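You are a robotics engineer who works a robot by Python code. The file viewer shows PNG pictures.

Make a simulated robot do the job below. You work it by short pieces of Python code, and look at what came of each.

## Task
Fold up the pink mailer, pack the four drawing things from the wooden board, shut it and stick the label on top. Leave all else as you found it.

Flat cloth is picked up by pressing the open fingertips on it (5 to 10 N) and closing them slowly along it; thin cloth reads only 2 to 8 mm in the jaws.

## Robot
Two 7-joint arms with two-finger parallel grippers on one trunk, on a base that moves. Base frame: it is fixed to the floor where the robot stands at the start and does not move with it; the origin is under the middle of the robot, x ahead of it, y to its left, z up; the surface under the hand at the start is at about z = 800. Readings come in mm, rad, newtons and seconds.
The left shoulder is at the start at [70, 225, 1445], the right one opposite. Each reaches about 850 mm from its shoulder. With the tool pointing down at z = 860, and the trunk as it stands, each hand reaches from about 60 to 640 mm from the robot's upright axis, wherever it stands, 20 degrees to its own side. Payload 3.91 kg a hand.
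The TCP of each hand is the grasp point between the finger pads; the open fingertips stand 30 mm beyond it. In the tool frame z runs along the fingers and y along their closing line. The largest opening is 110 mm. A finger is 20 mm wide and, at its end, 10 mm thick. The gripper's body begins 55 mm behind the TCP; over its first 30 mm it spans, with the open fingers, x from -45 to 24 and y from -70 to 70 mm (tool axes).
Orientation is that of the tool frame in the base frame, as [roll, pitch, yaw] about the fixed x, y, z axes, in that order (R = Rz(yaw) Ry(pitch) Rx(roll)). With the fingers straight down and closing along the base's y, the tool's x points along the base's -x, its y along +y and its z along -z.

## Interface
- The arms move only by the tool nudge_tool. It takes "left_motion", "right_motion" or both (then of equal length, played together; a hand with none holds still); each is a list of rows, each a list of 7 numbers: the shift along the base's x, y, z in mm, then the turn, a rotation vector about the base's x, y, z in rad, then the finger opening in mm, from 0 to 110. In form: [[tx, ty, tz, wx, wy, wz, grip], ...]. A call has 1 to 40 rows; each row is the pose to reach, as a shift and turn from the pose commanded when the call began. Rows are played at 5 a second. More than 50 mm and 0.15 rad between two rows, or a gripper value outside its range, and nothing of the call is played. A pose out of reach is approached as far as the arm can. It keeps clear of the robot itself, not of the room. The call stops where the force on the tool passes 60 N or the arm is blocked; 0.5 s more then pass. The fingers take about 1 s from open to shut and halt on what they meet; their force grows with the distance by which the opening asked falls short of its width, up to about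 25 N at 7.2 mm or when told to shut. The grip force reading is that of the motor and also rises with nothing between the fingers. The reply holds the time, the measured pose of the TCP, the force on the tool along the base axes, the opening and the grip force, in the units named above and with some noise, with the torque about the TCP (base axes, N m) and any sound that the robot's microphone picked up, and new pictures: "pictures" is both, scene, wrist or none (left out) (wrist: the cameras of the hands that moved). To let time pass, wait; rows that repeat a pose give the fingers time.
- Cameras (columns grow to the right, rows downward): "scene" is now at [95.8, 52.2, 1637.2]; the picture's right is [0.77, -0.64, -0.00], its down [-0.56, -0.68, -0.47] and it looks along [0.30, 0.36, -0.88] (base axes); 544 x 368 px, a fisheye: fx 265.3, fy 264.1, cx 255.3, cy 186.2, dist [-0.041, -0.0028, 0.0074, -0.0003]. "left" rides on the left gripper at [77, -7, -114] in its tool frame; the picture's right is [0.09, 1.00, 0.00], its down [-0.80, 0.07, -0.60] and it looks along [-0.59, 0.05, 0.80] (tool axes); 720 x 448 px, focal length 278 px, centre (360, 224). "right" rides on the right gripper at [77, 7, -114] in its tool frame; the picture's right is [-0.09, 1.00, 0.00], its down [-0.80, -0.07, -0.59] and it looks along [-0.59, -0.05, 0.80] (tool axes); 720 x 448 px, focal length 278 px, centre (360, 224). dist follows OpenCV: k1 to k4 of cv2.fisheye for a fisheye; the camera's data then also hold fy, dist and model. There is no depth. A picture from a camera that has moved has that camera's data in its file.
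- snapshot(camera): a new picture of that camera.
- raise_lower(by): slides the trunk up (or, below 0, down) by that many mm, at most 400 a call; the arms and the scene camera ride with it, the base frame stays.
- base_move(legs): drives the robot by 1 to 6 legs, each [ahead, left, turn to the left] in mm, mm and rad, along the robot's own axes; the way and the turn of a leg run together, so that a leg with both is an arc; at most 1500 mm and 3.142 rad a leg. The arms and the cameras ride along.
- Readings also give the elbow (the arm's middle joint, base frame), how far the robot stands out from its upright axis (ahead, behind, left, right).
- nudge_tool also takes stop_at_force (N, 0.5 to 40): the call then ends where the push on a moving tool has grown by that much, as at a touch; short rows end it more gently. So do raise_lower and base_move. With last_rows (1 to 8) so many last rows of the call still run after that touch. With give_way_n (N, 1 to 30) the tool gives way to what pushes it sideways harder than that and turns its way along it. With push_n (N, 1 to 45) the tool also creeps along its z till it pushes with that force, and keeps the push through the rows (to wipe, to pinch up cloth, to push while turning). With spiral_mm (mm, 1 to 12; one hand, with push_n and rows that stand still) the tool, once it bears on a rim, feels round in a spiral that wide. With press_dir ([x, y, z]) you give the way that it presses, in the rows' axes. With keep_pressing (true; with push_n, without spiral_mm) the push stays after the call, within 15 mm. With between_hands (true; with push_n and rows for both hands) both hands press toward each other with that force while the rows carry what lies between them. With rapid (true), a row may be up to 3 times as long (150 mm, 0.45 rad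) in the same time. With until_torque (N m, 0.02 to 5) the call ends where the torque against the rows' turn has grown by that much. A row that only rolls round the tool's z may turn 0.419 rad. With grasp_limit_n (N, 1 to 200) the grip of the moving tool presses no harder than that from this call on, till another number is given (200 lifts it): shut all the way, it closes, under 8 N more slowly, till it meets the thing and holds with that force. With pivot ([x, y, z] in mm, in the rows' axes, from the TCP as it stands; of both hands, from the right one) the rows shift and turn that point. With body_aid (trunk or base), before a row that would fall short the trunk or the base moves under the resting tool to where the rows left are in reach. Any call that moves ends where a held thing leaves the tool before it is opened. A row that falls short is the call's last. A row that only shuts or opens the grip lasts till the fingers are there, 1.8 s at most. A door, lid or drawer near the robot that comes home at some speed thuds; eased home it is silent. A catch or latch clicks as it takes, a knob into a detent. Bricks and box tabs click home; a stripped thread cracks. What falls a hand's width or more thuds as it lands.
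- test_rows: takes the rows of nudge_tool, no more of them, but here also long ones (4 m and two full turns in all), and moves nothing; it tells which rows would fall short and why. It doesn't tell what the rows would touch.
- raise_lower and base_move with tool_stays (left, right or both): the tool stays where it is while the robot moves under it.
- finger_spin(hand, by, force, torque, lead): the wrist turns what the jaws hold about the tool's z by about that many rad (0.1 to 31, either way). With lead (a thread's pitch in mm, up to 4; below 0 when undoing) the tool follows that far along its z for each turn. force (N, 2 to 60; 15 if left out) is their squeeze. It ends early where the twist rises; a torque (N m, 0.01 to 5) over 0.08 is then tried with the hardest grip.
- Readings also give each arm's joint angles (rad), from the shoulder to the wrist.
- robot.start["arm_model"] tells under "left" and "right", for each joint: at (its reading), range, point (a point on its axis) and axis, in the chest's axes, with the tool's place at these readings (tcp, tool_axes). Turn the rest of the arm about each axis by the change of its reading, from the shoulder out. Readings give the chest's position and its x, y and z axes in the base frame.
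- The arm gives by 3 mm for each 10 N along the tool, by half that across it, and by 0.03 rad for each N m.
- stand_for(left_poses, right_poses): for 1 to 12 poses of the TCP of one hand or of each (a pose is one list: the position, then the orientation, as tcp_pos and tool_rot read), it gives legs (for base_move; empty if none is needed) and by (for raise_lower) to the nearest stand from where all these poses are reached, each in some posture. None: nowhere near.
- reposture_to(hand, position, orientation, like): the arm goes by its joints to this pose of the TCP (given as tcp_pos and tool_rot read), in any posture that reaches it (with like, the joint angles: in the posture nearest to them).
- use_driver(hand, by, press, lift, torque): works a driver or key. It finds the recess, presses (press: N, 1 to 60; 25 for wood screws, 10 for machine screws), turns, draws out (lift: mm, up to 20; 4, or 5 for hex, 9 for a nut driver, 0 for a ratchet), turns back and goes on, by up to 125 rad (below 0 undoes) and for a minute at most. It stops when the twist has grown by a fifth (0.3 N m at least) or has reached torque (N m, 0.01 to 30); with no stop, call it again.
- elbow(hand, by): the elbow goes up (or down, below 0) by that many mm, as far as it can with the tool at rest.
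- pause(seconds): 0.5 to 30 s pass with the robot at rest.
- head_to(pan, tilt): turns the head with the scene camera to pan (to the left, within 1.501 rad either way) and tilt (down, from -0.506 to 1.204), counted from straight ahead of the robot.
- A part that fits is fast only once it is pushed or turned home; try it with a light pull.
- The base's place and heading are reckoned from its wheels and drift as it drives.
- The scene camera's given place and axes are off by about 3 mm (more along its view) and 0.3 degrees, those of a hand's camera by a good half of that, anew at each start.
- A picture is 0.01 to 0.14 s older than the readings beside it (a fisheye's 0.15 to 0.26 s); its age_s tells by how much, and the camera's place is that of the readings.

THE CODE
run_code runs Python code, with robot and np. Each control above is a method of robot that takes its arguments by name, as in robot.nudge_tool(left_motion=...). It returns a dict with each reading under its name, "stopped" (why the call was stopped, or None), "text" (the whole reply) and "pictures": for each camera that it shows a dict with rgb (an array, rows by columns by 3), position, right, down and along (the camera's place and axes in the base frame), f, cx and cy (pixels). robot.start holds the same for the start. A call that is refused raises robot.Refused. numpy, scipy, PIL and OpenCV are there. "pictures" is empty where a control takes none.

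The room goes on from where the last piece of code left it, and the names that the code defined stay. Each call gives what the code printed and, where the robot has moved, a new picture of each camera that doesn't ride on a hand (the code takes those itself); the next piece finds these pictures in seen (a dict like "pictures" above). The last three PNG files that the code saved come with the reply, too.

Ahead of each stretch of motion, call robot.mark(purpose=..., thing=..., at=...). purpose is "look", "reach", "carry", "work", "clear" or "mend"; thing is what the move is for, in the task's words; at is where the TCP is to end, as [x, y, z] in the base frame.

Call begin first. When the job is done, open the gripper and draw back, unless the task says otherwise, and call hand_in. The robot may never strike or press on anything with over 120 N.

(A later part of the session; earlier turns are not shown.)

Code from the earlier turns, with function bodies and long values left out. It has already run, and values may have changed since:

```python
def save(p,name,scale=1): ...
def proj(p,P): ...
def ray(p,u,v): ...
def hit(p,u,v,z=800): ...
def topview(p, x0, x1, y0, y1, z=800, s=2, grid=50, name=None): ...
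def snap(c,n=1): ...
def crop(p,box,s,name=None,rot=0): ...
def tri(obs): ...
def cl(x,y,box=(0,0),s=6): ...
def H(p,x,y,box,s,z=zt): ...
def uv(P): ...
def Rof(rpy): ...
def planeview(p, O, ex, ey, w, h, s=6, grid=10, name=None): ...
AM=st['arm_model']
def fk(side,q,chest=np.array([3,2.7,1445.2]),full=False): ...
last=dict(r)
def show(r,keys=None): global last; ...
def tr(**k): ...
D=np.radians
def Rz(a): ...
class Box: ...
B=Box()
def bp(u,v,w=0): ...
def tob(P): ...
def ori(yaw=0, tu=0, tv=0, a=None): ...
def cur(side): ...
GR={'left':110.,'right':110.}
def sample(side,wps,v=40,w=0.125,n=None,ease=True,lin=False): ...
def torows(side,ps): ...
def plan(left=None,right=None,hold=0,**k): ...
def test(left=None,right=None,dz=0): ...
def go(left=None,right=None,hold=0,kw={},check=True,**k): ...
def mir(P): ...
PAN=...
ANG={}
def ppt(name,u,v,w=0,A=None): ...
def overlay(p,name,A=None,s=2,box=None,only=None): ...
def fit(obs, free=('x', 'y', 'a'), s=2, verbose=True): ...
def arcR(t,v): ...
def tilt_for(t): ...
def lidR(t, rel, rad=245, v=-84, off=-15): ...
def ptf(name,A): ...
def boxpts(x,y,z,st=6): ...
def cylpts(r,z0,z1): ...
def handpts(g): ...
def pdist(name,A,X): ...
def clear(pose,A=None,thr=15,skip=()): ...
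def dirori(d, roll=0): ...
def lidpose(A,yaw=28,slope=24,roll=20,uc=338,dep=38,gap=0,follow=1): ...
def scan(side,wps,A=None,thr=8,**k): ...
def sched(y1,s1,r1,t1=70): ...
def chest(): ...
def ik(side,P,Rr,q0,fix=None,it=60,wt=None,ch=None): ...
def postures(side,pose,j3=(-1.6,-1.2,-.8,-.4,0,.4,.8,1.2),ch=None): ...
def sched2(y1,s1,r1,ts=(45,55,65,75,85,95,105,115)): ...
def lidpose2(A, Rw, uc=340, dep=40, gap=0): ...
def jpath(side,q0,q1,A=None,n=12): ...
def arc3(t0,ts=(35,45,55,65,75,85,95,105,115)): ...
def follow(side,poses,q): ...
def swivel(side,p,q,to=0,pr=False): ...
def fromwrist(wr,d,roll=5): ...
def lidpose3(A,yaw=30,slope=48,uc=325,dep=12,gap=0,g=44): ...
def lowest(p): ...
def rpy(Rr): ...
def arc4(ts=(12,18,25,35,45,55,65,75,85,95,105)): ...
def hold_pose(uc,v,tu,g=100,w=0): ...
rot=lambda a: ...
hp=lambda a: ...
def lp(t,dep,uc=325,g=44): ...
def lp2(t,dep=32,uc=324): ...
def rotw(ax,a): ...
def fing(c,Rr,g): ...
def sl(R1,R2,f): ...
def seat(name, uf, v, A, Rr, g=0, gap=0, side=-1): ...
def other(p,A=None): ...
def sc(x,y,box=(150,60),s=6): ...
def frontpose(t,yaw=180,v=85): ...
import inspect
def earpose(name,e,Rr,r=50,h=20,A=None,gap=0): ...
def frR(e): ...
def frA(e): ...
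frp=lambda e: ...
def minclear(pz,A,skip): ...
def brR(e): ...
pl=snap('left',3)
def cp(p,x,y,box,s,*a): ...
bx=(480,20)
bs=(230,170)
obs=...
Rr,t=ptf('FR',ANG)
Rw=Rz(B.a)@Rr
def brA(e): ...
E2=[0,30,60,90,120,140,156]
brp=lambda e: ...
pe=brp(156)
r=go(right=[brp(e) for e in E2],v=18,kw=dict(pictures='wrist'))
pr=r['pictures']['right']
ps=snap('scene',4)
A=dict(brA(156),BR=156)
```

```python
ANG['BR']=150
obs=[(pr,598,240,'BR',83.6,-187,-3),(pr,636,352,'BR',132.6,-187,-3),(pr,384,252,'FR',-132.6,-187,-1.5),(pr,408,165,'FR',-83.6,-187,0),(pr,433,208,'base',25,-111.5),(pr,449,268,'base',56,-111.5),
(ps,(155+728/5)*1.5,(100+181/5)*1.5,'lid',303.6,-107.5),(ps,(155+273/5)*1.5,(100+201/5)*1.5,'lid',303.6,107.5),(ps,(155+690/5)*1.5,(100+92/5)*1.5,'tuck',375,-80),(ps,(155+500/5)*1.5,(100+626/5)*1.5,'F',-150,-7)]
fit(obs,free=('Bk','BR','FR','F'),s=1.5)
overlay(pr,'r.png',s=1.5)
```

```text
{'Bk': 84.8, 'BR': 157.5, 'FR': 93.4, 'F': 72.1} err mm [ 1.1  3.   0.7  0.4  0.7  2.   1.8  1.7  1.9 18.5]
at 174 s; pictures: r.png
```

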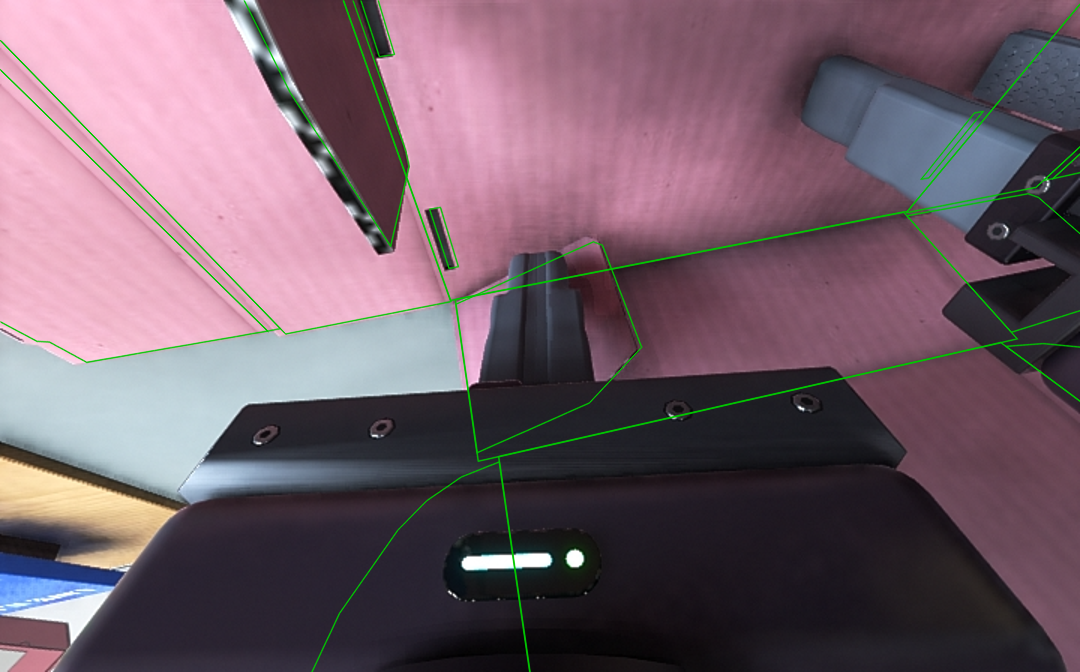

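```python
def sideA(S,th,ps,A=None):
    A=dict(ANG if A is None else A);A['O'+S]=th;A['S'+S]=ps/2;A['I'+S]=ps/2;return A
def fingpts(g,which=(1,-1),st=3):
    f=np.r_[boxpts((-9,9),(g/2,g/2+9),(0,29.5),st),boxpts((-10,10),(g/2,g/2+14),(-55,0),st)]
    return np.concatenate([f*[1,w,1] for w in which])
def sdist(name,A,X):
    # signed gap of points outside the panel's outer face, for those over the panel
    Rr,t=ptf(name,A);Q=((X-B.c)@Rz(B.a)-t)@Rr;poly=np.array(PAN[name][3],float)
    m=(Q[:,0]>poly[:,0].min())&(Q[:,0]<poly[:,0].max())&(Q[:,1]>poly[:,1].min())&(Q[:,1]<poly[:,1].max())
    return (-3-Q[m,2]).min() if m.any() else 99
def touch(name,uf,vf,A,Rr,g=0,fy=0):
    # put the fingertip (finger fy=+1/-1 along tool y, 0 both) at the flat point and back it off along the normal till it just touches
    n=-(Rz(B.a)@ptf(name,A)[0])[:,2];P=ppt(name,uf,vf,-3,A)-fy*(g/2+4)*Rr[:,1]
    X=fingpts(g,(fy,) if fy else (1,-1),1.5)@Rr.T-30*Rr[:,2]
    for i in range(4):
        P=P-n*sdist(name,A,X+P)
    return P,Rr,g
def pair(S,th,ps,tv,u=-12,r=50,tu=8,yaw=0):
    # inner finger on the inner wall at r, outer finger on the outer wall
    sg=-1 if S=='R' else 1;A=sideA(S,th,ps);Rr=ori(yaw,tu,-sg*tv);fy=int(np.sign(Rr[:,1]@(Rz(B.a)@[0,-sg*np.cos(D(tv)),np.sin(D(tv))])))
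    lo,hi=0,110
    for i in range(9):
        g=(lo+hi)/2;P=touch('I'+S,u,sg*(198.5+r),A,Rr,g,fy)[0]
        d=sdist('O'+S,A,fingpts(g,(-fy,),2)@Rr.T-30*Rr[:,2]+P)
        if d<0 or (d==99 and g<30): lo=g
        else: hi=g
    return P,Rr,g
ANG.update(F=72,FR=92,BR=85,Bk=83)
AU=dict(ANG,F=89)
lift=[(0,0,ori(0,50,0),-64),(10,8,ori(0,52,8),-58),(25,21,ori(0,44,30),-47),(40,36,ori(0,26,54),-35),(50,56,ori(0,12,64),-22)]
LP=[]
for th,ps,Rr,u in lift:
    A=sideA('R',th,ps,AU);pz=touch('IR',u,-250,A,Rr);LP.append(pz);print(th,ps,tob(pz[0]).round(),clear(pz,A,15))
RP=[]
for th,ps,tv in [(55,78,66),(65,84,54),(78,90,40),(89,97,27),(90,115,15),(90,135,6),(90,155,2),(90,172,0)]:
    pz=pair('R',th,ps,tv);A=sideA('R',th,ps,AU);RP.append(pz);print(th,ps,tob(pz[0]).round(),round(pz[2]),clear(pz,A,15), 'flap gap',round(pdist('DR',A,np.array([ppt('IR',73-2.4*k/10,-198.5-7.35*k,w,A) for k in range(11) for w in (0,-3)])),1))
```

```text
0 0 [ -64. -250.  -22.] {'fing-IR': 0.5}
10 8 [ -58. -255.    5.] {'fing-IR': 0.1}
25 21 [ -47. -242.   57.] {'fing-IR': 0.7}
40 36 [ -35. -201.  101.] {'fing-IR': 0.0}
50 56 [ -22. -158.  114.] {'fing-IR': 0.0}
55 78 [ -10. -144.   77.] 59 {'fing-OR': 0.1, 'fing-SR': 7.4, 'fing-IR': 0.0} flap gap 8.5
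65 84 [ -10. -128.   77.] 60 {'fing-OR': 0.1, 'fing-SR': 8.8, 'fing-IR': 0.0} flap gap 10.7
78 90 [ -10. -109.   72.] 60 {'fing-BR': 13.1, 'fing-OR': 0.3, 'fing-SR': 11.1, 'fing-IR': 0.0} flap gap 11.7
89 97 [-11. -95.  65.] 60 {'fing-FR': 5.3, 'fing-BR': 10.7, 'fing-OR': 0.2, 'fing-SR': 12.6, 'fing-IR': 0.0} flap gap 11.6
90 115 [-11. -95.  55.] 53 {'fing-FR': 4.4, 'fing-BR': 11.4, 'fing-OR': 0.3, 'fing-SR': 9.0, 'fing-IR': 0.0} flap gap 11.7
90 135 [-12. -98.  44.] 44 {'fing-FR': 4.6, 'fing-BR': 11.3, 'fing-OR': 0.5, 'fing-SR': 5.9, 'fing-IR': 0.1} flap gap 11.9
90 155 [ -12. -105.   34.] 32 {'fing-FR': 4.7, 'fing-BR': 10.5, 'fing-OR': 0.6, 'fing-SR': 4.2, 'fing-IR': 0.3} flap gap 12.1
90 172 [ -12. -111.   27.] 18 {'fing-FR': 4.3, 'fing-BR': 10.0, 'fing-OR': 0.3, 'fing-SR': 2.7, 'fing-IR': 0.4} flap gap 12.3
at 174 s; pictures: none, as the robot has not moved
```

```python
def cmd(side):
    P,Rr=cur(side);F=np.array(last[side+'_contact_force'],float)
    if np.linalg.norm(F)<4: return P,Rr
    z=Rr[:,2];return P-(.3*(F@z)*z+.15*(F-(F@z)*z)),Rr
src=inspect.getsource(sample).replace('cur(side)','cmd(side)');exec(src)
src=inspect.getsource(torows).replace('cur(side)','cmd(side)');exec(src)
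def both(lp=None,rp=None,dl=0,dr=0):
    d={}
    for s,ps,dd in (('left',lp,dl),('right',rp,dr)):
        if ps: d[s]=[(*cmd(s),GR[s])]*dd+list(ps)
    N=max(len(x) for x in d.values())
    return {s+'_motion':torows(s,x+[x[-1]]*(N-len(x))) for s,x in d.items()}
def run(m,check=True,**kw):
    if check:
        t=tr(**m)
        if 'every row is in reach' not in t: print('NOT MOVED:',t);return None
    r=robot.nudge_tool(**m,**kw)
    for s in ('left','right'):
        if s+'_motion' in m: GR[s]=m[s+'_motion'][-1][6]
    print('rows',len(list(m.values())[0]));show(r)
    for s in ('left','right'):
        if s+'_motion' in m: print('  tip',s,tob(cur(s)[0]).round(1))
    return r
Rs=ori(-90,0,0);PL,RL=cur('left')
wl=[(bp(2,64,22),RL,60,20),(bp(-12,56,78),sl(RL,Rs,.25),70),(bp(-48,46,98),sl(RL,Rs,.7),92),(bp(-67,42,78),Rs,92),(bp(-68,42,10),Rs,92,30),(bp(-68,42,-5),Rs,92,10)]
scan('left',wl,thr=12)
r0=(LP[0][0]+Rz(B.a)@[-24,0,-3],LP[0][1],0)
wr=[brp(135)+(15,),brp(105)+(18,),earpose('BR',72,ori(12,17,38),r=52,h=28)+(22,),(bp(12,-195,42),ori(5,25,28),0),(bp(-55,-238,42),ori(0,38,12),0),(bp(-102,-250,5),ori(0,48,2),0),r0+(20,)]
scan('right',wr,thr=12)
lp=sample('left',wl);rp=sample('right',wr);print(len(lp),len(rp))
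m=both(lp,rp,dl=5);print(tr(**m))
allr=wr+LP+RP
ps_=sample('right',allr,v=60,w=.14);print(len(ps_))
print(test(right=[w[:3] for w in allr]))
q=last['right_joint angles']
for k in range(len(wr),len(allr)+1): print(k,np.round(follow('right',[w[:3] for w in allr[:k]],q)[0],2))
```

```text
row 1 [ 5. 65.  4.] {'fing-base': 2.4}
  row 19 [-68.  42.   7.] {'fing-base': 7.4}
  row 20 [-68.  42.  -3.] {'fing-base': 0.2}
  row 21 [-68.  42.  -5.] {'fing-base': 0.0, 'body-F': 10.2}
  row 2 [ 32. -89.  22.] {'fing-BR': 1.9}
  row 3 [ 26. -99.  23.] {'fing-BR': 0.0}
  row 4 [  23. -110.   24.] {'fing-BR': 0.0}
  row 5 [  30. -122.   27.] {'fing-BR': 0.0}
  row 6 [  43. -139.   33.] {'fing-BR': 9.5}
21 15
left hand would fall short: row 11, 12, 13, 14, 15, 16, 17, 18, 19, 20, 21, 22, 23, 24, 25, 26 (row 11: the arm would meet the robot's body; short by 8.0 mm and 0.105 rad; another posture of the arm reaches the last pose; with body_aid the robot looks for a place from which the rows are in reach)
38
every row is in reach
7 [-0.12  1.05 -1.1   1.87  0.63 -0.49  0.91]
8 [-0.08  1.04 -1.08  1.85  0.56 -0.51  0.94]
9 [-0.08  1.16 -1.04  1.91  0.47 -0.37  1.1 ]
10 [ 0.01  1.38 -0.94  1.95  0.1  -0.    1.55]
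11 [ 0.24  1.29 -0.86  1.78 -0.41  0.47  1.8 ]
12 [ 0.49  1.08 -0.92  1.57 -0.77  0.63  1.81]
13 [ 0.6   0.92 -1.03  1.34 -0.86  0.7   1.72]
14 [ 0.61  0.96 -1.02  1.53 -0.87  0.4   1.84]
15 [ 0.68  0.92 -1.05  1.67 -0.93  0.07  1.97]
16 [ 0.77  0.83 -1.12  1.72 -1.05 -0.22  2.1 ]
17 [ 0.85  0.71 -1.19  1.7  -1.19 -0.43  2.23]
18 [ 0.9   0.62 -1.26  1.65 -1.3  -0.57  2.34]
19 [ 0.92  0.58 -1.29  1.61 -1.33 -0.62  2.36]
20 [ 0.92  0.57 -1.31  1.59 -1.34 -0.64  2.37]
at 174 s; pictures: scene
```

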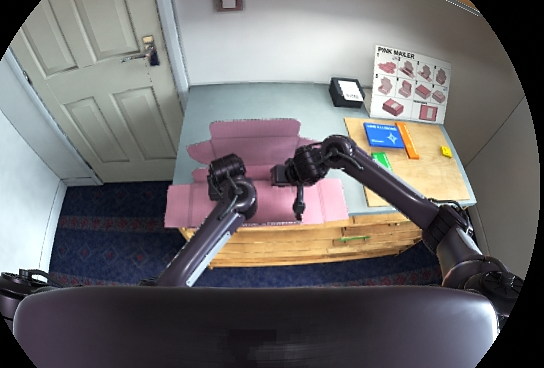

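```python
for tv1,tv2 in ((-12,-12),(-20,-12),(-20,-20),(-25,-15)):
  for vv in (42,):
    Rs=ori(-90,0,tv2);RL=cur('left')[1]
    wl=[(bp(2,64,22),ori(0,8,tv1*.25),60,20),(bp(-12,56,82),ori(-22,6,tv1*.8),70),(bp(-48,vv+4,100),ori(-62,3,tv1),92),(bp(-67,vv+3,78),Rs,92),(bp(-68,vv,10),Rs,92,30),(bp(-68,vv,-4),Rs,92,10)]
    lp=sample('left',wl);print(tv1,tv2,len(lp),tr(**both(lp,rp,dl=5)))
    print('   ',np.round(follow('left',lp,last['left_joint angles'])[0],2))
```

```text
-12 -12 21 left hand would fall short: row 10, 11, 12, 13, 14, 15, 16, 17, 18, 19, 20, 21, 22, 23, 24, 25, 26 (row 10: the arm would meet the robot's body; short by 16.0 mm and 0.14 rad; another posture of the arm reaches the last pose; with body_aid the robot looks for a place from which the rows are in reach)
    [-0.13 -0.16 -0.36  1.72  0.45 -1.57 -1.63]
-20 -12 22 left hand would fall short: row 10, 11, 12, 13, 14, 15, 16, 17, 18, 19, 20, 21, 22, 23, 24, 25 (row 10: the arm would meet the robot's body; short by 15.0 mm and 0.122 rad; another posture of the arm reaches the last pose; with body_aid the robot looks for a place from which the rows are in reach)
    [-0.14 -0.16 -0.35  1.73  0.36 -1.57 -1.55]
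-20 -20 21 left hand would fall short: row 10, 11, 12, 13, 14, 15, 16, 17, 18, 19, 20, 21, 22, 23, 24, 25, 26 (row 10: the arm would meet the robot's body; short by 16.0 mm and 0.14 rad; another posture of the arm reaches the last pose; with body_aid the robot looks for a place from which the rows are in reach)
    [-0.19 -0.34 -0.15  1.74  0.34 -1.54 -1.78]
-25 -15 22 left hand would fall short: row 25, 26, 27 (row 25: the arm would meet the robot's body; short by 14.0 mm and 0.0 rad; another posture of the arm reaches the last pose; with body_aid the robot looks for a place from which the rows are in reach)
    [-0.17 -0.22 -0.26  1.74  0.3  -1.55 -1.59]
at 174 s; pictures: scene
```

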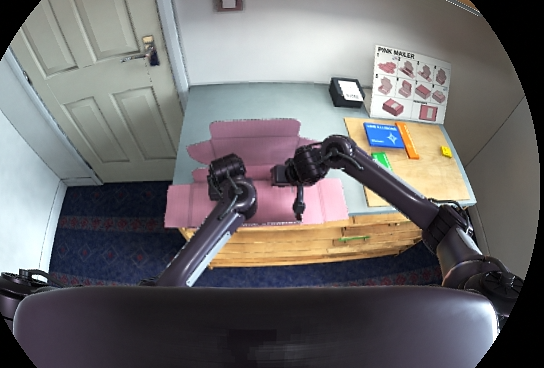

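```python
print(np.round(AM['left']['range'],2).tolist())
J3=(-2,-1.7,-1.4,-1.2,-1,-.8,-.6,-.4,-.2,0,.3)
print('now');postures('left',cur('left'),J3)
print('straddle');postures('left',(bp(-60,45,0),ori(-90,0,0)),J3)
print('straddle tv-20');postures('left',(bp(-60,45,0),ori(-90,0,-20)),J3)
for vv in (60,80,95):
  for tv in (0,10,-20,-30):
    Rs=ori(-90,0,tv)
    wl=[(bp(2,70,22),ori(0,8,tv*.25),60,20),(bp(-8,vv+15,82),ori(-22,10,tv*.8),70),(bp(-44,vv+14,100),ori(-62,6,tv),92),(bp(-67,vv+5-tv,78),Rs,92),(bp(-68,vv,10),Rs,92,30),(bp(-68,vv,-4),Rs,92,10)]
    lp=sample('left',wl);print(vv,tv,len(lp),tr(**both(lp,rp,dl=5))[:150])
```

```text
[[-1.15, 2.97], [-0.4, 2.57], [-2.57, 2.57], [0.03, 2.51], [-1.47, 1.47], [-2.01, 2.01], [-3.0, 3.0]]
now
    [ 1.35  0.32 -2.    1.49 -1.   -0.31  2.77] [ 228.  668. 1237.]
    [ 1.15  0.39 -1.7   1.46 -1.15 -0.48  2.61] [ 205.  685. 1188.]
    [ 0.94  0.4  -1.4   1.42 -1.26 -0.67  2.46] [ 178.  688. 1143.]
    [ 0.8   0.38 -1.2   1.41 -1.33 -0.8   2.37] [ 158.  683. 1115.]
    [ 0.68  0.33 -1.    1.39 -1.38 -0.94  2.27] [ 136.  673. 1089.]
    [ 0.55  0.27 -0.8   1.38 -1.41 -1.1   2.15] [ 112.  656. 1066.]
    [ 0.43  0.18 -0.6   1.38 -1.41 -1.26  1.99] [  86.  634. 1045.]
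    [ 0.16 -0.3  -0.4   1.38  1.4  -1.29 -0.94] [  13.  492. 1030.]
straddle
    [ 1.34  0.27 -2.    1.55 -1.08 -0.21  1.33] [ 231.  653. 1233.]
    [ 1.13  0.34 -1.7   1.51 -1.26 -0.4   1.19] [ 207.  670. 1181.]
    [ 0.91  0.34 -1.4   1.47 -1.41 -0.6   1.08] [ 177.  672. 1133.]
    [ 0.03  0.02 -0.6   1.65  0.35 -1.67 -1.26] [ -27.  584. 1008.]
    [-0.   -0.04 -0.4   1.65 -0.39 -1.67 -0.72] [ -34.  568. 1008.]
    [ 0.07 -0.16 -0.2   1.53 -1.16 -1.73 -0.15] [ -12.  537. 1014.]
straddle tv-20
    [ 1.29  0.58 -2.    1.7  -0.69 -0.15  1.08] [ 195.  738. 1227.]
    [ 1.07  0.63 -1.7   1.68 -0.86 -0.25  0.93] [ 167.  751. 1183.]
    [ 0.84  0.63 -1.4   1.65 -1.01 -0.36  0.81] [ 138.  752. 1142.]
    [ 0.7   0.61 -1.2   1.64 -1.1  -0.45  0.73] [ 117.  745. 1116.]
    [ 0.56  0.55 -1.    1.62 -1.19 -0.55  0.64] [  95.  733. 1090.]
    [ 0.43  0.48 -0.8   1.6  -1.28 -0.66  0.55] [  73.  714. 1065.]
    [ 0.31  0.37 -0.6   1.58 -1.37 -0.8   0.46] [  49.  687. 1043.]
    [ 0.21  0.23 -0.4   1.55 -1.46 -0.96  0.36] [  27.  651. 1025.]
    [-0.17 -0.35  0.    1.74 -0.29 -1.56 -1.28] [ -80.  485. 1026.]
60 0 21 left hand would fall short: row 11, 12, 13, 14, 15, 16, 17, 18, 19, 20, 21, 22, 23, 24, 25, 26 (row 11: the arm would meet the robot's body; short by 
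60 10 22 left hand would fall short: row 12, 13, 14, 15, 16, 17, 18, 19, 20, 21, 22, 23, 24, 25, 26, 27 (row 12: the arm would meet the robot's body; short by 
60 -20 22 left hand would fall short: row 24, 25, 26, 27 (row 24: the arm would meet the robot's body; short by 11.0 mm and 0.0 rad; another posture of the arm 
60 -30 22 left hand would fall short: row 9, 10, 11, 12, 13, 14, 15, 16, 17, 18, 19, 20, 21, 22, 23, 24, 25, 26, 27 (row 9: the arm would meet the robot's body;
80 0 21 left hand would fall short: row 11, 12, 13, 14, 15, 16, 17, 18, 19, 20, 21, 22, 23, 24, 25, 26 (row 11: the arm would meet the robot's body; short by 
80 10 22 left hand would fall short: row 12, 13, 14, 15, 16, 17, 18, 19, 20, 21, 22, 23, 24, 25, 26, 27 (row 12: the arm would meet the robot's body; short by 
80 -20 22 left hand would fall short: row 25, 26, 27 (row 25: the arm would meet the robot's body; short by 21.0 mm and 0.0 rad; another posture of the arm reac
80 -30 22 left hand would fall short: row 9, 10, 11, 12, 13, 14, 15, 16, 17, 18, 19, 20, 21, 22, 23, 24, 25, 26, 27 (row 9: the arm would meet the robot's body;
95 0 21 left hand would fall short: row 11, 12, 13, 14, 15, 16, 17, 18, 19, 20, 21, 22, 23, 24, 25, 26 (row 11: the arm would meet the robot's body; short by 
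95 10 22 left hand would fall short: row 11, 12, 13, 14, 15, 16, 17, 18, 19, 20, 21, 22, 23, 24, 25, 26, 27 (row 11: the arm would meet the robot's body; short
95 -20 22 left hand would fall short: row 25, 26, 27 (row 25: the arm would meet the robot's body; short by 20.0 mm and 0.0 rad; another posture of the arm reac
95 -30 22 left hand would fall short: row 9, 10, 11, 12, 13, 14, 15, 16, 17, 18, 19, 20, 21, 22, 23, 24, 25, 26, 27 (row 9: the arm would meet the robot's body;
at 174 s; pictures: scene
```

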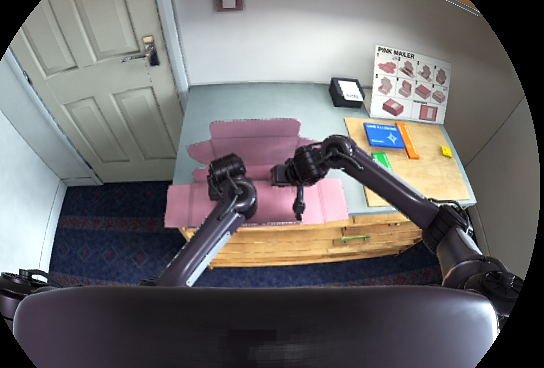

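```python
for a1,b1,a2,b2,tv in ((20,-12,16,-24,-15),(24,-10,20,-25,-15),(18,-18,10,-25,-15),(25,-20,15,-30,-20),(20,-12,16,-24,-8),(15,-12,10,-20,-12)):
    Rs=ori(-90,0,tv);vv=40
    wl=[(bp(3,64,24),ori(0,11,-3),60,20),(bp(0,56,88),ori(-15,a1,b1),70),(bp(-30,vv+8,108),ori(-55,a2,b2),92),(bp(-66,vv+6,84),Rs,92),(bp(-68,vv,12),Rs,92,30),(bp(-68,vv,-3),Rs,92,10)]
    lp=sample('left',wl);print(a1,b1,a2,b2,tv,len(lp),tr(**both(lp,rp,dl=5))[:150]);print('   ',np.round(follow('left',lp,last['left_joint angles'])[0],2))
```

```text
20 -12 16 -24 -15 23 left hand would fall short: row 14, 15, 16, 17, 18, 19, 20, 21, 22, 23, 24, 25, 26, 27, 28 (row 14: the arm would meet the robot's body; short by 6.0 
    [-0.17 -0.22 -0.25  1.74  0.19 -1.56 -1.5 ]
24 -10 20 -25 -15 23 every row is in reach
    [-0.18 -0.23 -0.24  1.74  0.15 -1.56 -1.47]
18 -18 10 -25 -15 23 every row is in reach
    [-0.17 -0.22 -0.25  1.74  0.19 -1.56 -1.5 ]
25 -20 15 -30 -20 24 every row is in reach
    [-0.1  -0.36 -0.23  1.66  1.03 -1.54 -2.36]
20 -12 16 -24 -8 23 left hand would fall short: row 14, 15, 16, 17, 18, 19, 20, 21, 22, 23, 24, 25, 26, 27, 28 (row 14: the arm would meet the robot's body; short by 6.0 
    [-0.1  -0.09 -0.41  1.72  0.21 -1.6  -1.32]
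15 -12 10 -20 -12 22 every row is in reach
    [-0.14 -0.16 -0.35  1.73  0.35 -1.57 -1.54]
at 174 s; pictures: scene
```

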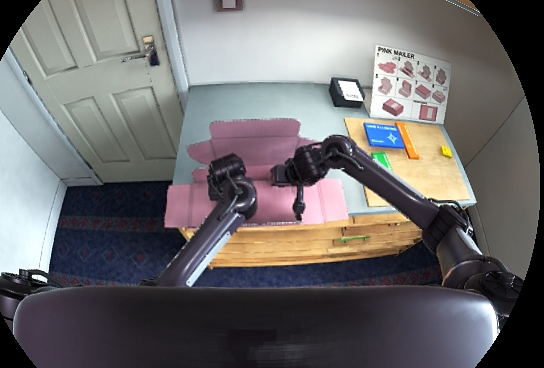

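```python
q0=np.array(last['left_joint angles'])
p1=(bp(2,64,100),ori(0,10,0));q1=follow('left',[p1],q0)[0];print(q1.round(2))
Rs=ori(-90,0,-12)
p2=(bp(-67,48,100),Rs)
for j3 in (-1.0,-1.3):
    q2,e,el=ik('left',p2[0],p2[1],[.7,.5,j3,1.6,-1.2,-.5,.8],fix=2);print(q2.round(2),e,el.round())
    jpath('left',q1,q2,n=9)
```

```text
[ 0.38  0.2  -0.91  1.74  1.12 -1.89 -0.16]
[ 0.79  0.49 -1.    1.8  -1.47 -0.54  1.13] 0.21890128549270654 [ 147.  717. 1124.]
    0.0 [343. 429. 903.] [ 0.17  0.01 -0.98] wr [ 305.  427. 1120.] elb [  70.  635. 1037.] {}
    0.12 [398. 438. 930.] [ 0.38  0.13 -0.92] wr [ 315.  411. 1132.] elb [  82.  646. 1045.] {'fing-lid': 10.3, 'body-lid': 0.0, 'body-DL': 8.3, 'body-tuck': 0.0}
    0.25 [443. 424. 960.] [ 0.57  0.13 -0.81] wr [ 318.  396. 1138.] elb [  94.  656. 1054.] {'fing-lid': 0.0, 'fing-tuck': 0.0, 'body-lid': 0.7, 'body-DL': 19.2, 'body-tuck': 0.0}
    0.38 [470. 391. 983.] [ 0.7   0.03 -0.71] wr [ 316.  385. 1140.] elb [ 105.  667. 1064.] {'fing-lid': 0.0, 'fing-tuck': 0.0, 'body-lid': 9.6, 'body-tuck': 0.0}
    0.5 [473. 352. 993.] [ 0.74 -0.13 -0.66] wr [ 310.  381. 1138.] elb [ 115.  677. 1075.] {'fing-lid': 0.0, 'fing-tuck': 0.0, 'body-lid': 10.3, 'body-tuck': 0.0}
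    0.62 [452. 320. 986.] [ 0.68 -0.3  -0.67] wr [ 302.  385. 1132.] elb [ 125.  687. 1086.] {'fing-lid': 0.0, 'fing-tuck': 0.0, 'body-lid': 10.7, 'body-tuck': 0.0}
    0.75 [411. 308. 964.] [ 0.54 -0.41 -0.74] wr [ 293.  398. 1127.] elb [ 133.  698. 1098.] {'fing-lid': 0.7, 'fing-tuck': 21.4, 'body-lid': 4.3, 'body-tuck': 0.0}
    0.88 [358. 325. 938.] [ 0.33 -0.42 -0.84] wr [ 286.  418. 1123.] elb [ 140.  708. 1111.] {'body-lid': 13.5, 'body-tuck': 7.7}
    1.0 [300. 374. 917.] [ 0.09 -0.33 -0.94] wr [ 280.  446. 1124.] elb [ 147.  717. 1124.] {}
[ 1.01  0.57 -1.3   1.84 -1.43 -0.39  1.19] 0.00010559856940627624 [ 171.  737. 1174.]
    0.0 [343. 429. 903.] [ 0.17  0.01 -0.98] wr [ 305.  427. 1120.] elb [  70.  635. 1037.] {}
    0.12 [404. 433. 938.] [ 0.42  0.13 -0.9 ] wr [ 312.  405. 1136.] elb [  89.  648. 1049.] {'fing-lid': 3.2, 'body-lid': 0.8, 'body-DL': 15.0, 'body-tuck': 0.0}
    0.25 [452. 410. 975.] [ 0.64  0.11 -0.76] wr [ 312.  385. 1144.] elb [ 106.  662. 1063.] {'fing-lid': 0.0, 'fing-tuck': 0.0, 'body-lid': 10.6, 'body-tuck': 0.0}
    0.38 [ 474.  367. 1003.] [ 0.76 -0.02 -0.64] wr [ 306.  372. 1144.] elb [ 122.  675. 1079.] {'fing-lid': 2.2, 'fing-tuck': 0.0, 'body-lid': 18.6, 'body-tuck': 0.0}
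    0.5 [ 468.  322. 1009.] [ 0.78 -0.21 -0.59] wr [ 297.  369. 1139.] elb [ 136.  687. 1096.] {'fing-lid': 0.0, 'fing-tuck': 0.0, 'body-lid': 21.8, 'body-tuck': 0.0}
    0.62 [437. 292. 991.] [ 0.68 -0.38 -0.63] wr [ 288.  375. 1130.] elb [ 148.  700. 1114.] {'fing-lid': 0.0, 'fing-DR': 18.0, 'fing-tuck': 0.0, 'body-lid': 20.1, 'body-tuck': 0.0}
    0.75 [389. 294. 958.] [ 0.49 -0.45 -0.75] wr [ 280.  393. 1122.] elb [ 158.  713. 1133.] {'body-lid': 7.4, 'body-tuck': 0.0}
    0.88 [332. 334. 922.] [ 0.26 -0.39 -0.88] wr [ 275.  420. 1117.] elb [ 166.  725. 1153.] {}
    1.0 [275. 409. 903.] [ 0.01 -0.21 -0.98] wr [ 272.  454. 1119.] elb [ 171.  737. 1174.] {}
at 174 s; pictures: none, as the robot has not moved
```

```python
def lpath(a1,b1,a2,b2,tv,vv=40,tu=7):
    Rs=ori(-90,tu,tv)
    return [(bp(3,64,24),ori(0,10,-2),60,20),(bp(4,56,80),ori(-15,a1,b1),70),(bp(-20,vv+8,98),ori(-55,a2,b2),88),(bp(-56,vv+6,84),Rs,90),(bp(-60,vv,20),Rs,90,30),(bp(-61,vv,-6),Rs,90,10),(bp(-51,vv,-3),ori(-90,0,tv),58,5)]
for a1,b1,a2,b2,tv in ((15,-12,10,-20,-12),(16,-8,14,-14,-12),(18,-8,16,-10,-8),(20,-5,18,-6,-5),(20,0,18,0,0),(14,-16,8,-24,-18),(18,-18,10,-25,-15),(22,-14,16,-22,-15)):
    lp=sample('left',lpath(a1,b1,a2,b2,tv));m=both(lp,rp,dl=5);print(a1,b1,a2,b2,tv,len(lp),tr(**m)[:130])
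print(robot.test_rows(**m))
```

```text
15 -12 10 -20 -12 26 left hand would fall short: row 31 (row 31: the arm would meet the robot's body; short by 4.0 mm and 0.035 rad; another posture of
16 -8 14 -14 -12 26 left hand would fall short: row 31 (row 31: the arm would meet the robot's body; short by 3.0 mm and 0.035 rad; another posture of
18 -8 16 -10 -8 26 every row is in reach
20 -5 18 -6 -5 26 every row is in reach
20 0 18 0 0 27 left hand would fall short: row 16, 17, 18, 19, 20, 21, 22, 23, 24, 25, 26 (row 16: the arm would meet the robot's body; short by 
14 -16 8 -24 -18 27 left hand would fall short: row 11, 12, 13, 14, 15, 16, 17, 18, 19, 20, 21, 22, 23, 24, 25, 26, 27, 28, 29, 30, 31, 32 (row 11: th
18 -18 10 -25 -15 27 every row is in reach
22 -14 16 -22 -15 27 every row is in reach
{'stopped': None, 'text': 'every row is in reach', 'every row is in reach': '', 'pictures': {}}
at 174 s; pictures: scene
```

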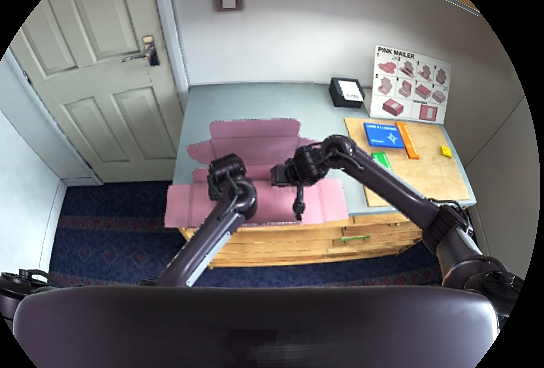

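```python
robot.mark(purpose='reach',thing='front wall of the pink mailer',at=list(map(float,bp(-51,40,30))))
r=robot.elbow(hand='left',by=130);show(r)
```

```text
t 176.3 stopped: None
left [342.2, 429.2, 834.2] [-3.139, 0.145, -3.097] F [1.1, 3.0, 16.8] T [0.21, 0.08, -0.03] open 60.3 0.0 q [0.225, 0.049, -0.365, 1.478, -1.105, -1.492, 1.501] elb [34.8, 600.9, 1017.0]
right [389.6, 284.3, 852.5] [2.948, 0.336, -3.107] F [0.9, 0.2, -0.5] T [-0.01, -0.01, -0.06] open 0.1 19.3 q [0.677, 0.578, -1.052, 1.564, -0.97, -0.721, 1.923] elb [125.2, -5.4, 1110.3]
  > left hand out of reach, approached as far as the arm can: row 1
at 176 s; pictures: scene
```

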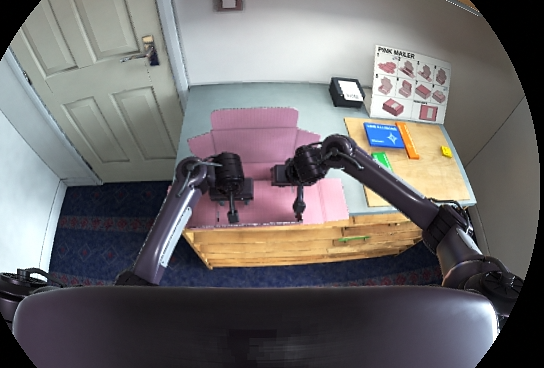

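```python
pr=snap('right',3);ps=snap('scene',4)
A=dict(ANG,BR=157,Bk=80)
overlay(pr,'r.png',A=A,s=1.5);overlay(ps,'ov.png',A=A,s=5,box=(155,100,365,250))
def lpath(a1,b1,a2,b2,tv,vv=40,tu=4):
    Rs=ori(-90,tu,tv)
    return [(bp(3,64,24),ori(0,a1*.5+4,b1*.4),60,20),(bp(2,56,82),ori(-15,a1,b1),70),(bp(-26,vv+8,100),ori(-55,a2,b2),88),(bp(-61,vv+6,84),Rs,90),(bp(-64,vv,20),Rs,90,30),(bp(-65,vv,-4),Rs,90,10),(bp(-51,vv,-3),ori(-90,0,tv),58,5)]
for a in ((8,-12,5,-15,-12),(10,-16,6,-18,-15),(12,-20,6,-20,-15),(8,-20,4,-20,-12),(14,-12,8,-15,-12)):
    lp=sample('left',lpath(*a));m=both(lp,rp,dl=5);print(a,len(lp),tr(**m)[:130]);print('   ',np.round(follow('left',lp,last['left_joint angles'])[0],2))
```

```text
(8, -12, 5, -15, -12) 26 left hand would fall short: row 10, 11, 12, 13, 14, 15, 16, 17, 18, 19, 20, 21, 22, 23, 31 (row 10: the arm would meet the robot's
    [-0.04 -0.21 -0.08  1.62 -0.82 -1.57 -0.62]
(10, -16, 6, -18, -15) 26 left hand would fall short: row 24, 25, 26, 27, 28, 29, 30, 31 (row 24: the arm would meet the robot's body; short by 10.0 mm and 
    [-0.08 -0.25 -0.05  1.65 -0.68 -1.56 -0.81]
(12, -20, 6, -20, -15) 26 left hand would fall short: row 9, 10, 11, 12, 13, 14, 15, 16, 17, 18, 19, 20, 21, 22, 23, 24, 31 (row 9: the arm would meet the r
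    [-0.09 -0.25 -0.07  1.66 -0.57 -1.56 -0.9 ]
(8, -20, 4, -20, -12) 26 left hand would fall short: row 8, 9, 10, 11, 12, 13, 14, 15, 16, 17, 18, 19, 20, 21, 22, 23, 24, 31 (row 8: the arm would meet th
    [-0.08 -0.2  -0.14  1.66 -0.53 -1.57 -0.86]
(14, -12, 8, -15, -12) 26 left hand would fall short: row 31 (row 31: the arm would meet the robot's body; short by 4.0 mm and 0.017 rad; another posture of
    [-0.03 -0.21 -0.08  1.62 -0.87 -1.57 -0.58]
at 176 s; pictures: scene, r.png, ov.png
```

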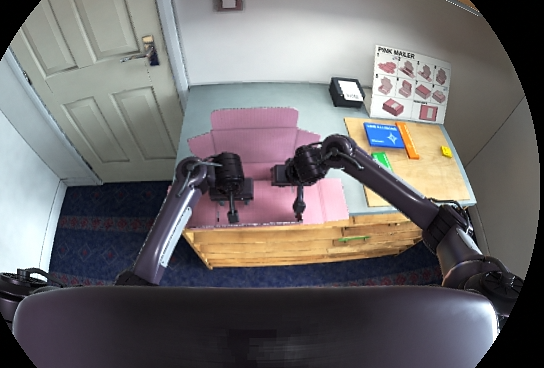

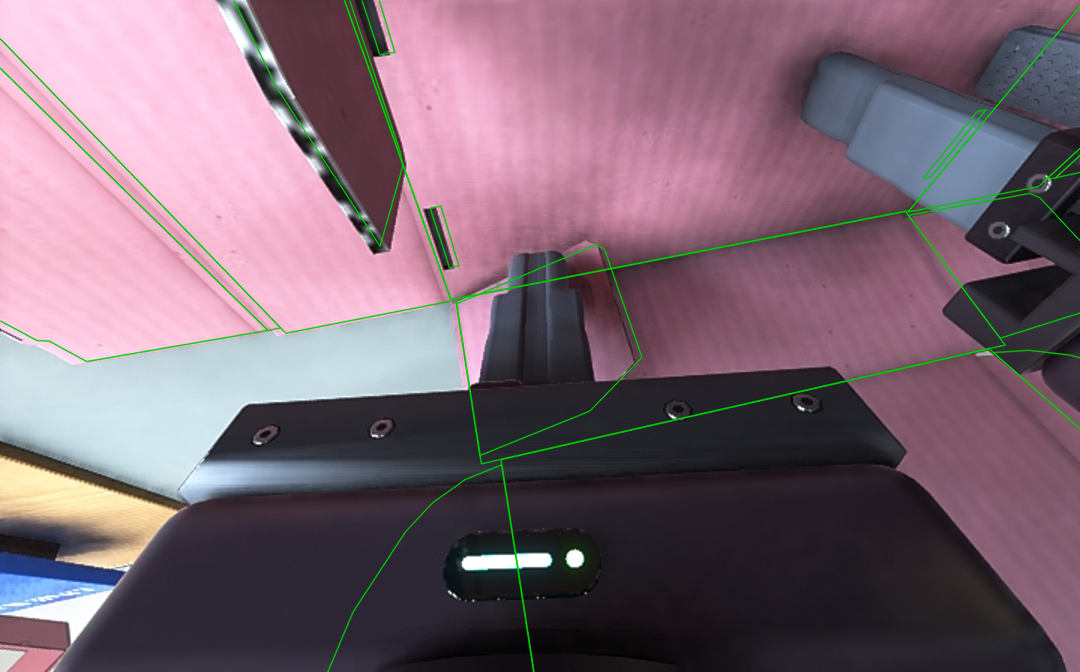

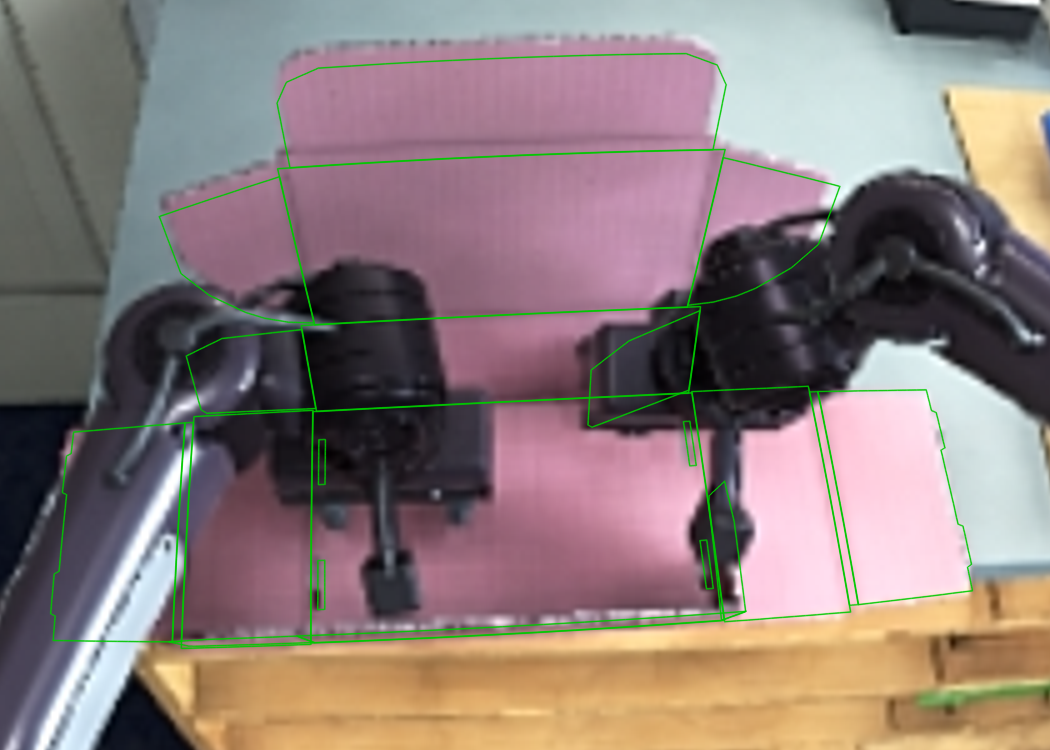

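```python
print(swivel('left',cur('left'),last['left_joint angles'],to=-1.3,pr=True))
r=robot.elbow(hand='left',by=120);show(r)
```

```text
[ 0.23  0.05 -0.36  1.47 -1.09 -1.49  1.49] [  35.  598. 1020.] 0.001
      [ 0.31  0.09 -0.43  1.41 -1.3  -1.42  1.75] [  58.  609. 1029.] 0.0
      [ 0.36  0.12 -0.49  1.39 -1.37 -1.36  1.87] [  71.  618. 1035.] 0.0
      [ 0.4   0.15 -0.55  1.38 -1.41 -1.31  1.95] [  81.  627. 1041.] 0.0
      [ 0.44  0.18 -0.61  1.37 -1.42 -1.25  2.01] [  90.  635. 1047.] 0.0
      [ 0.48  0.21 -0.68  1.37 -1.43 -1.2   2.07] [  99.  642. 1053.] 0.0
      [ 0.52  0.24 -0.74  1.37 -1.43 -1.15  2.12] [ 107.  649. 1059.] 0.0
      [ 0.55  0.26 -0.8   1.37 -1.42 -1.1   2.16] [ 114.  655. 1066.] 0.0
      [ 0.59  0.28 -0.86  1.38 -1.41 -1.05  2.2 ] [ 122.  661. 1073.] 0.0
      [ 0.63  0.31 -0.93  1.38 -1.4  -1.    2.23] [ 129.  666. 1080.] 0.0
      [ 0.67  0.32 -0.99  1.38 -1.39 -0.95  2.27] [ 136.  671. 1088.] 0.0
      [ 0.71  0.34 -1.05  1.39 -1.37 -0.91  2.3 ] [ 143.  675. 1096.] 0.0
      [ 0.75  0.35 -1.11  1.39 -1.36 -0.86  2.33] [ 150.  679. 1104.] 0.0
      [ 0.79  0.37 -1.18  1.4  -1.34 -0.82  2.36] [ 157.  682. 1112.] 0.0
      [ 0.83  0.38 -1.24  1.41 -1.32 -0.78  2.39] [ 164.  684. 1120.] 0.0
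      [ 0.87  0.38 -1.3   1.41 -1.3  -0.73  2.42] [ 170.  686. 1129.] 0.0
('free', array([ 0.87,  0.38, -1.3 ,  1.41, -1.3 , -0.73,  2.42]))
t 178.1 stopped: None
left [342.0, 429.1, 834.2] [-3.139, 0.141, -3.093] F [-1.0, 2.3, 18.0] T [0.19, 0.11, 0.1] open 60.2 0.0 q [0.906, 0.387, -1.347, 1.428, -1.299, -0.707, 2.466] elb [176.0, 689.1, 1135.3]
right [389.3, 284.8, 852.5] [2.948, 0.336, -3.107] F [0.3, 0.5, 1.1] T [-0.02, 0.0, 0.03] open 0.1 19.2 q [0.677, 0.576, -1.051, 1.564, -0.972, -0.721, 1.925] elb [124.4, -4.2, 1108.4]
at 178 s; pictures: scene
```

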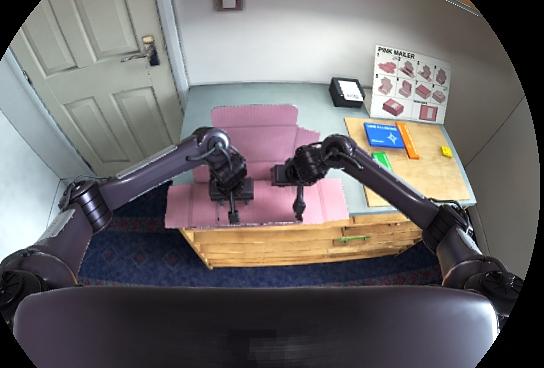

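```python
Rs=ori(-90,4,-10);vv=40
wl=[(bp(3,64,24),ori(-3,8,-3),60,20),(bp(-4,56,82),ori(-20,8,-8),72),(bp(-32,vv+8,100),ori(-58,6,-10),92),(bp(-63,vv+5,84),Rs,96),(bp(-66,vv,20),Rs,96,30),(bp(-66,vv,-4),Rs,96,10)]
scan('left',wl,thr=10)
lp=sample('left',wl);rp=sample('right',wr,n=22)
m=both(lp,rp,dl=6)
print(np.round(follow('left',lp,last['left_joint angles'])[0],2))
robot.mark(purpose='reach',thing='right side wall of the pink mailer',at=list(map(float,r0[0]-30*r0[1][:,2])))
r=run(m,pictures='wrist')
pr=r['pictures']['right'];pl=r['pictures']['left'];ps=snap('scene',4)
overlay(pr,'r.png',s=1.5);overlay(pl,'l.png',s=1.5);overlay(ps,'ov.png',s=5,box=(155,95,365,250))
```

```text
row 1 [ 5. 64.  4.] {'fing-base': 1.9}
  row 20 [-66.  40.   5.] {'fing-base': 6.1}
  row 21 [-66.  40.  -3.] {'fing-base': 0.0, 'body-F': 4.4}
  row 22 [-66.  40.  -4.] {'fing-base': 0.0, 'body-F': 3.3}
[ 0.92  0.51 -1.51  1.65 -1.11 -0.55  0.99]
rows 28
t 184.0 stopped: None
left [272.6, 407.6, 831.2] [3.059, 0.172, 1.625] F [-2.9, 2.2, 8.9] T [0.13, -0.42, 0.1] open 95.9 0.0 q [1.133, 0.501, -1.785, 1.705, -0.974, -0.443, 1.124] elb [192.4, 721.7, 1189.6]
right [250.0, 109.9, 795.6] [3.139, 0.872, -3.076] F [-0.6, -0.1, -0.1] T [0.02, -0.01, 0.0] open 0.1 19.4 q [-0.159, 1.045, -1.066, 1.869, 0.628, -0.468, 0.899] elb [-64.3, -108.0, 1142.5]
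  > left joints allow a turn about the tool's z of: [4.538, -4.887]
  > right joints allow a turn about the tool's z of: [2.967, -4.189]
  tip left [-67.4  41.9  -1.6]
  tip right [ -88.5 -248.5  -27. ]
at 184 s; pictures: scene, r.png, l.png, ov.png
```

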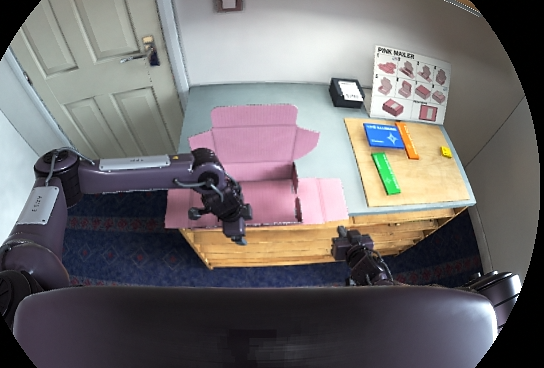

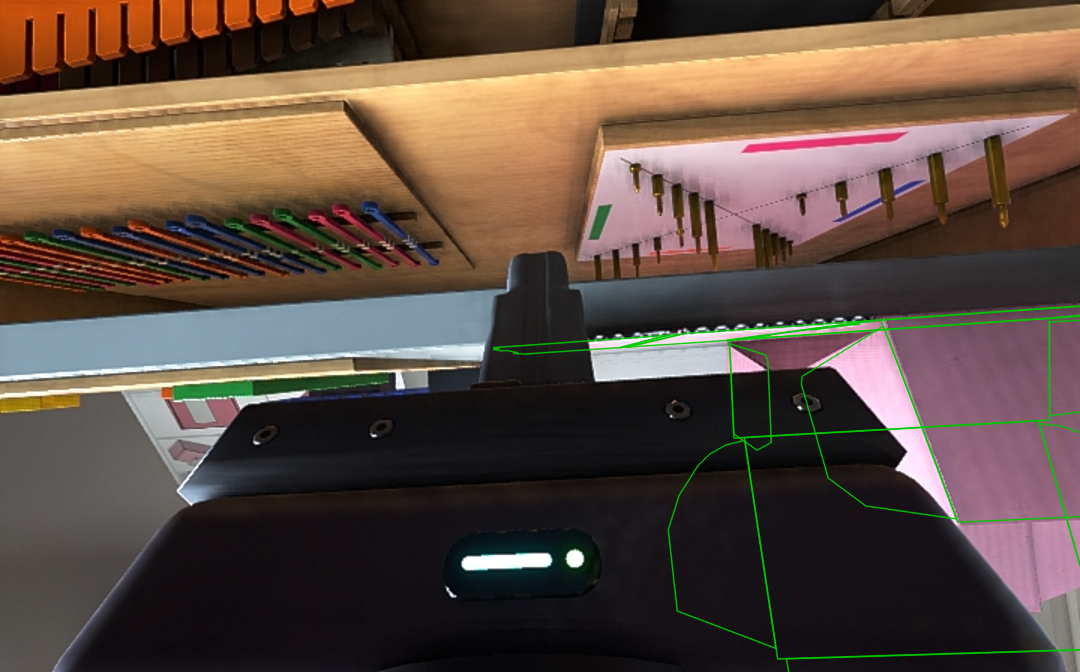

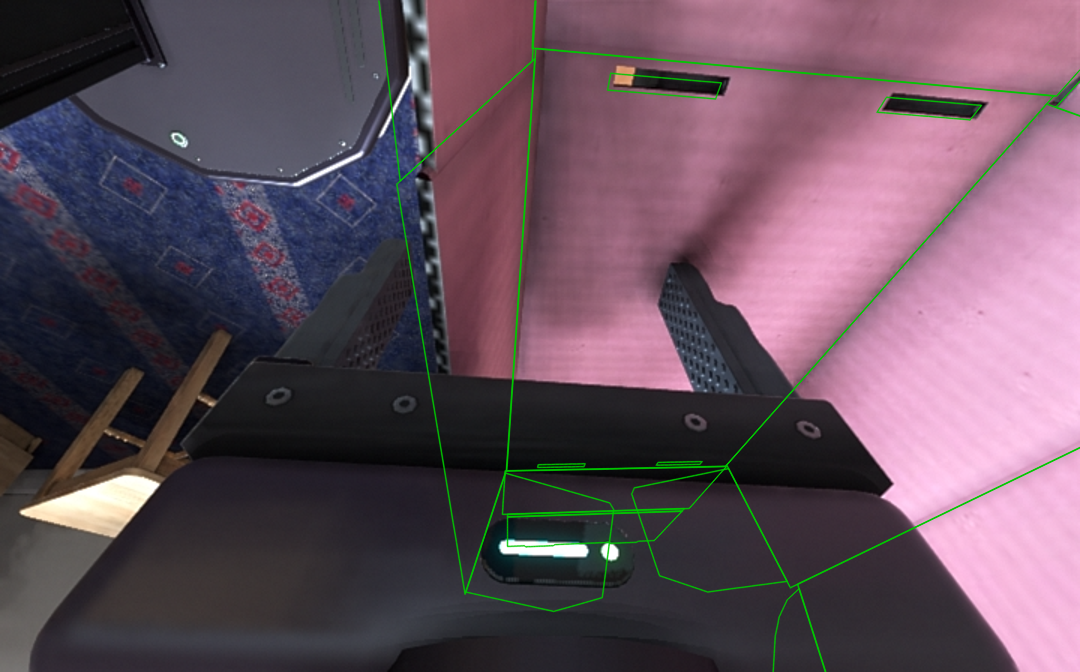

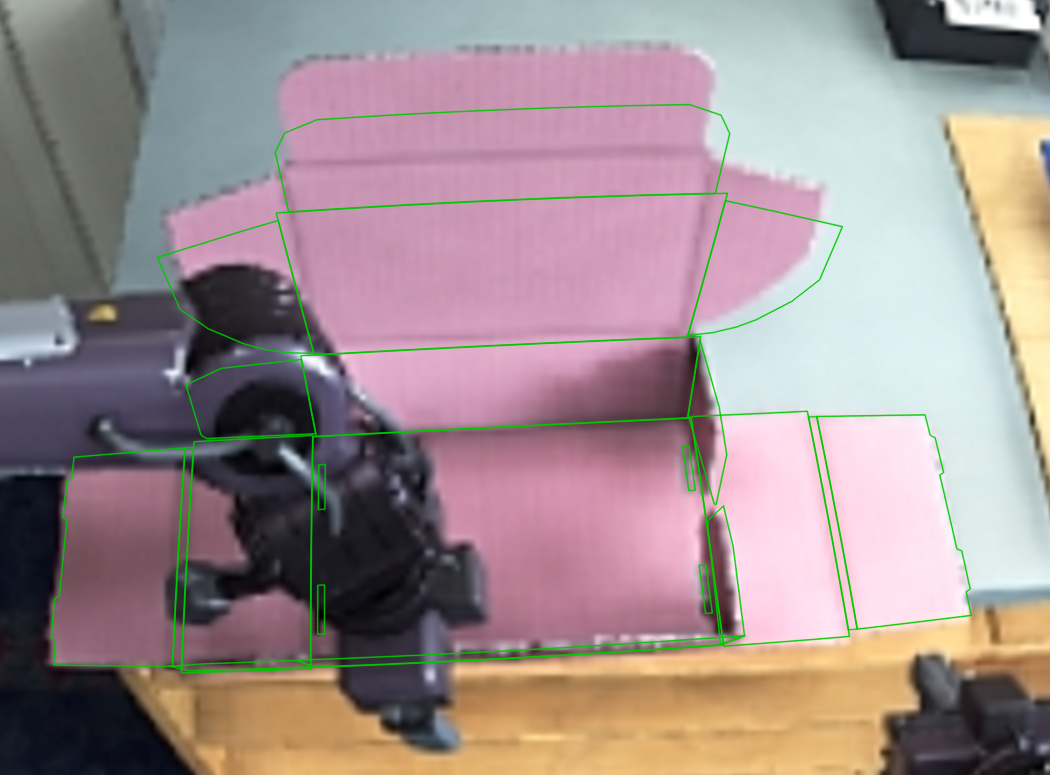

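```python
S5=lambda x,y,*a:(ps,155+x/5,95+y/5,*a)
S15=lambda p,x,y,*a:(p,x/1.5,y/1.5,*a)
obs=[S5(707,147,'lid',303.6,-107.5),S5(283,163,'lid',303.6,107.5),S5(690,44,'tuck',375,-80),S5(310,58,'tuck',375,80),S5(690,331,'Bk',152.3,-107.5),S5(826,187,'DR',271,-173),S5(163,215,'DL',271,173),
S15(pl,615,75,'base',-56,111.5),S15(pl,727,87,'base',-25,111.5),S15(pl,887,103,'base',25,111.5),S15(pl,980,110,'base',56,111.5),S15(pl,424,176,'F',-150,115.3,-1.5),S15(pr,957,522,'F',-150,-115.3,-3),S15(pr,884,322,'F',-76.3,-115.3,-3),S5(970,615,'IR',-70.6,-272)]
fit(obs,free=('x','y','a','F','Bk','lid'),s=1)
overlay(ps,'ov.png',s=10,box=(260,140,350,235))
crop(ps,(260,140,350,235),10,'c.png')
for px,py in ((0,372),(470,340),(600,333)):
    print(tob(hit(pr,px/1.5,py/1.5,800.4)).round(1))
print([tob(hit(ps,155+x/5,95+y/5,800.4)).round(1) for x,y in ((985,604),(1045,600))])
```

```text
{'x': 346.5, 'y': 365.9, 'a': 3.5, 'F': 75.0, 'Bk': 77.7, 'lid': 11.5} err mm [4.9 2.5 6.6 4.4 3.7 3.4 1.6 0.8 0.5 0.3 0.7 0.6 0.3 2.1 0.2]
[ -88.4 -474.5   -2.9]
[ -81.9 -280.3   -2.9]
[ -68.1 -226.5   -2.9]
[array([ -64.9, -286.1,   -2.9]), array([ -65.8, -327.3,   -2.9])]
at 184 s; pictures: ov.png, c.png
```

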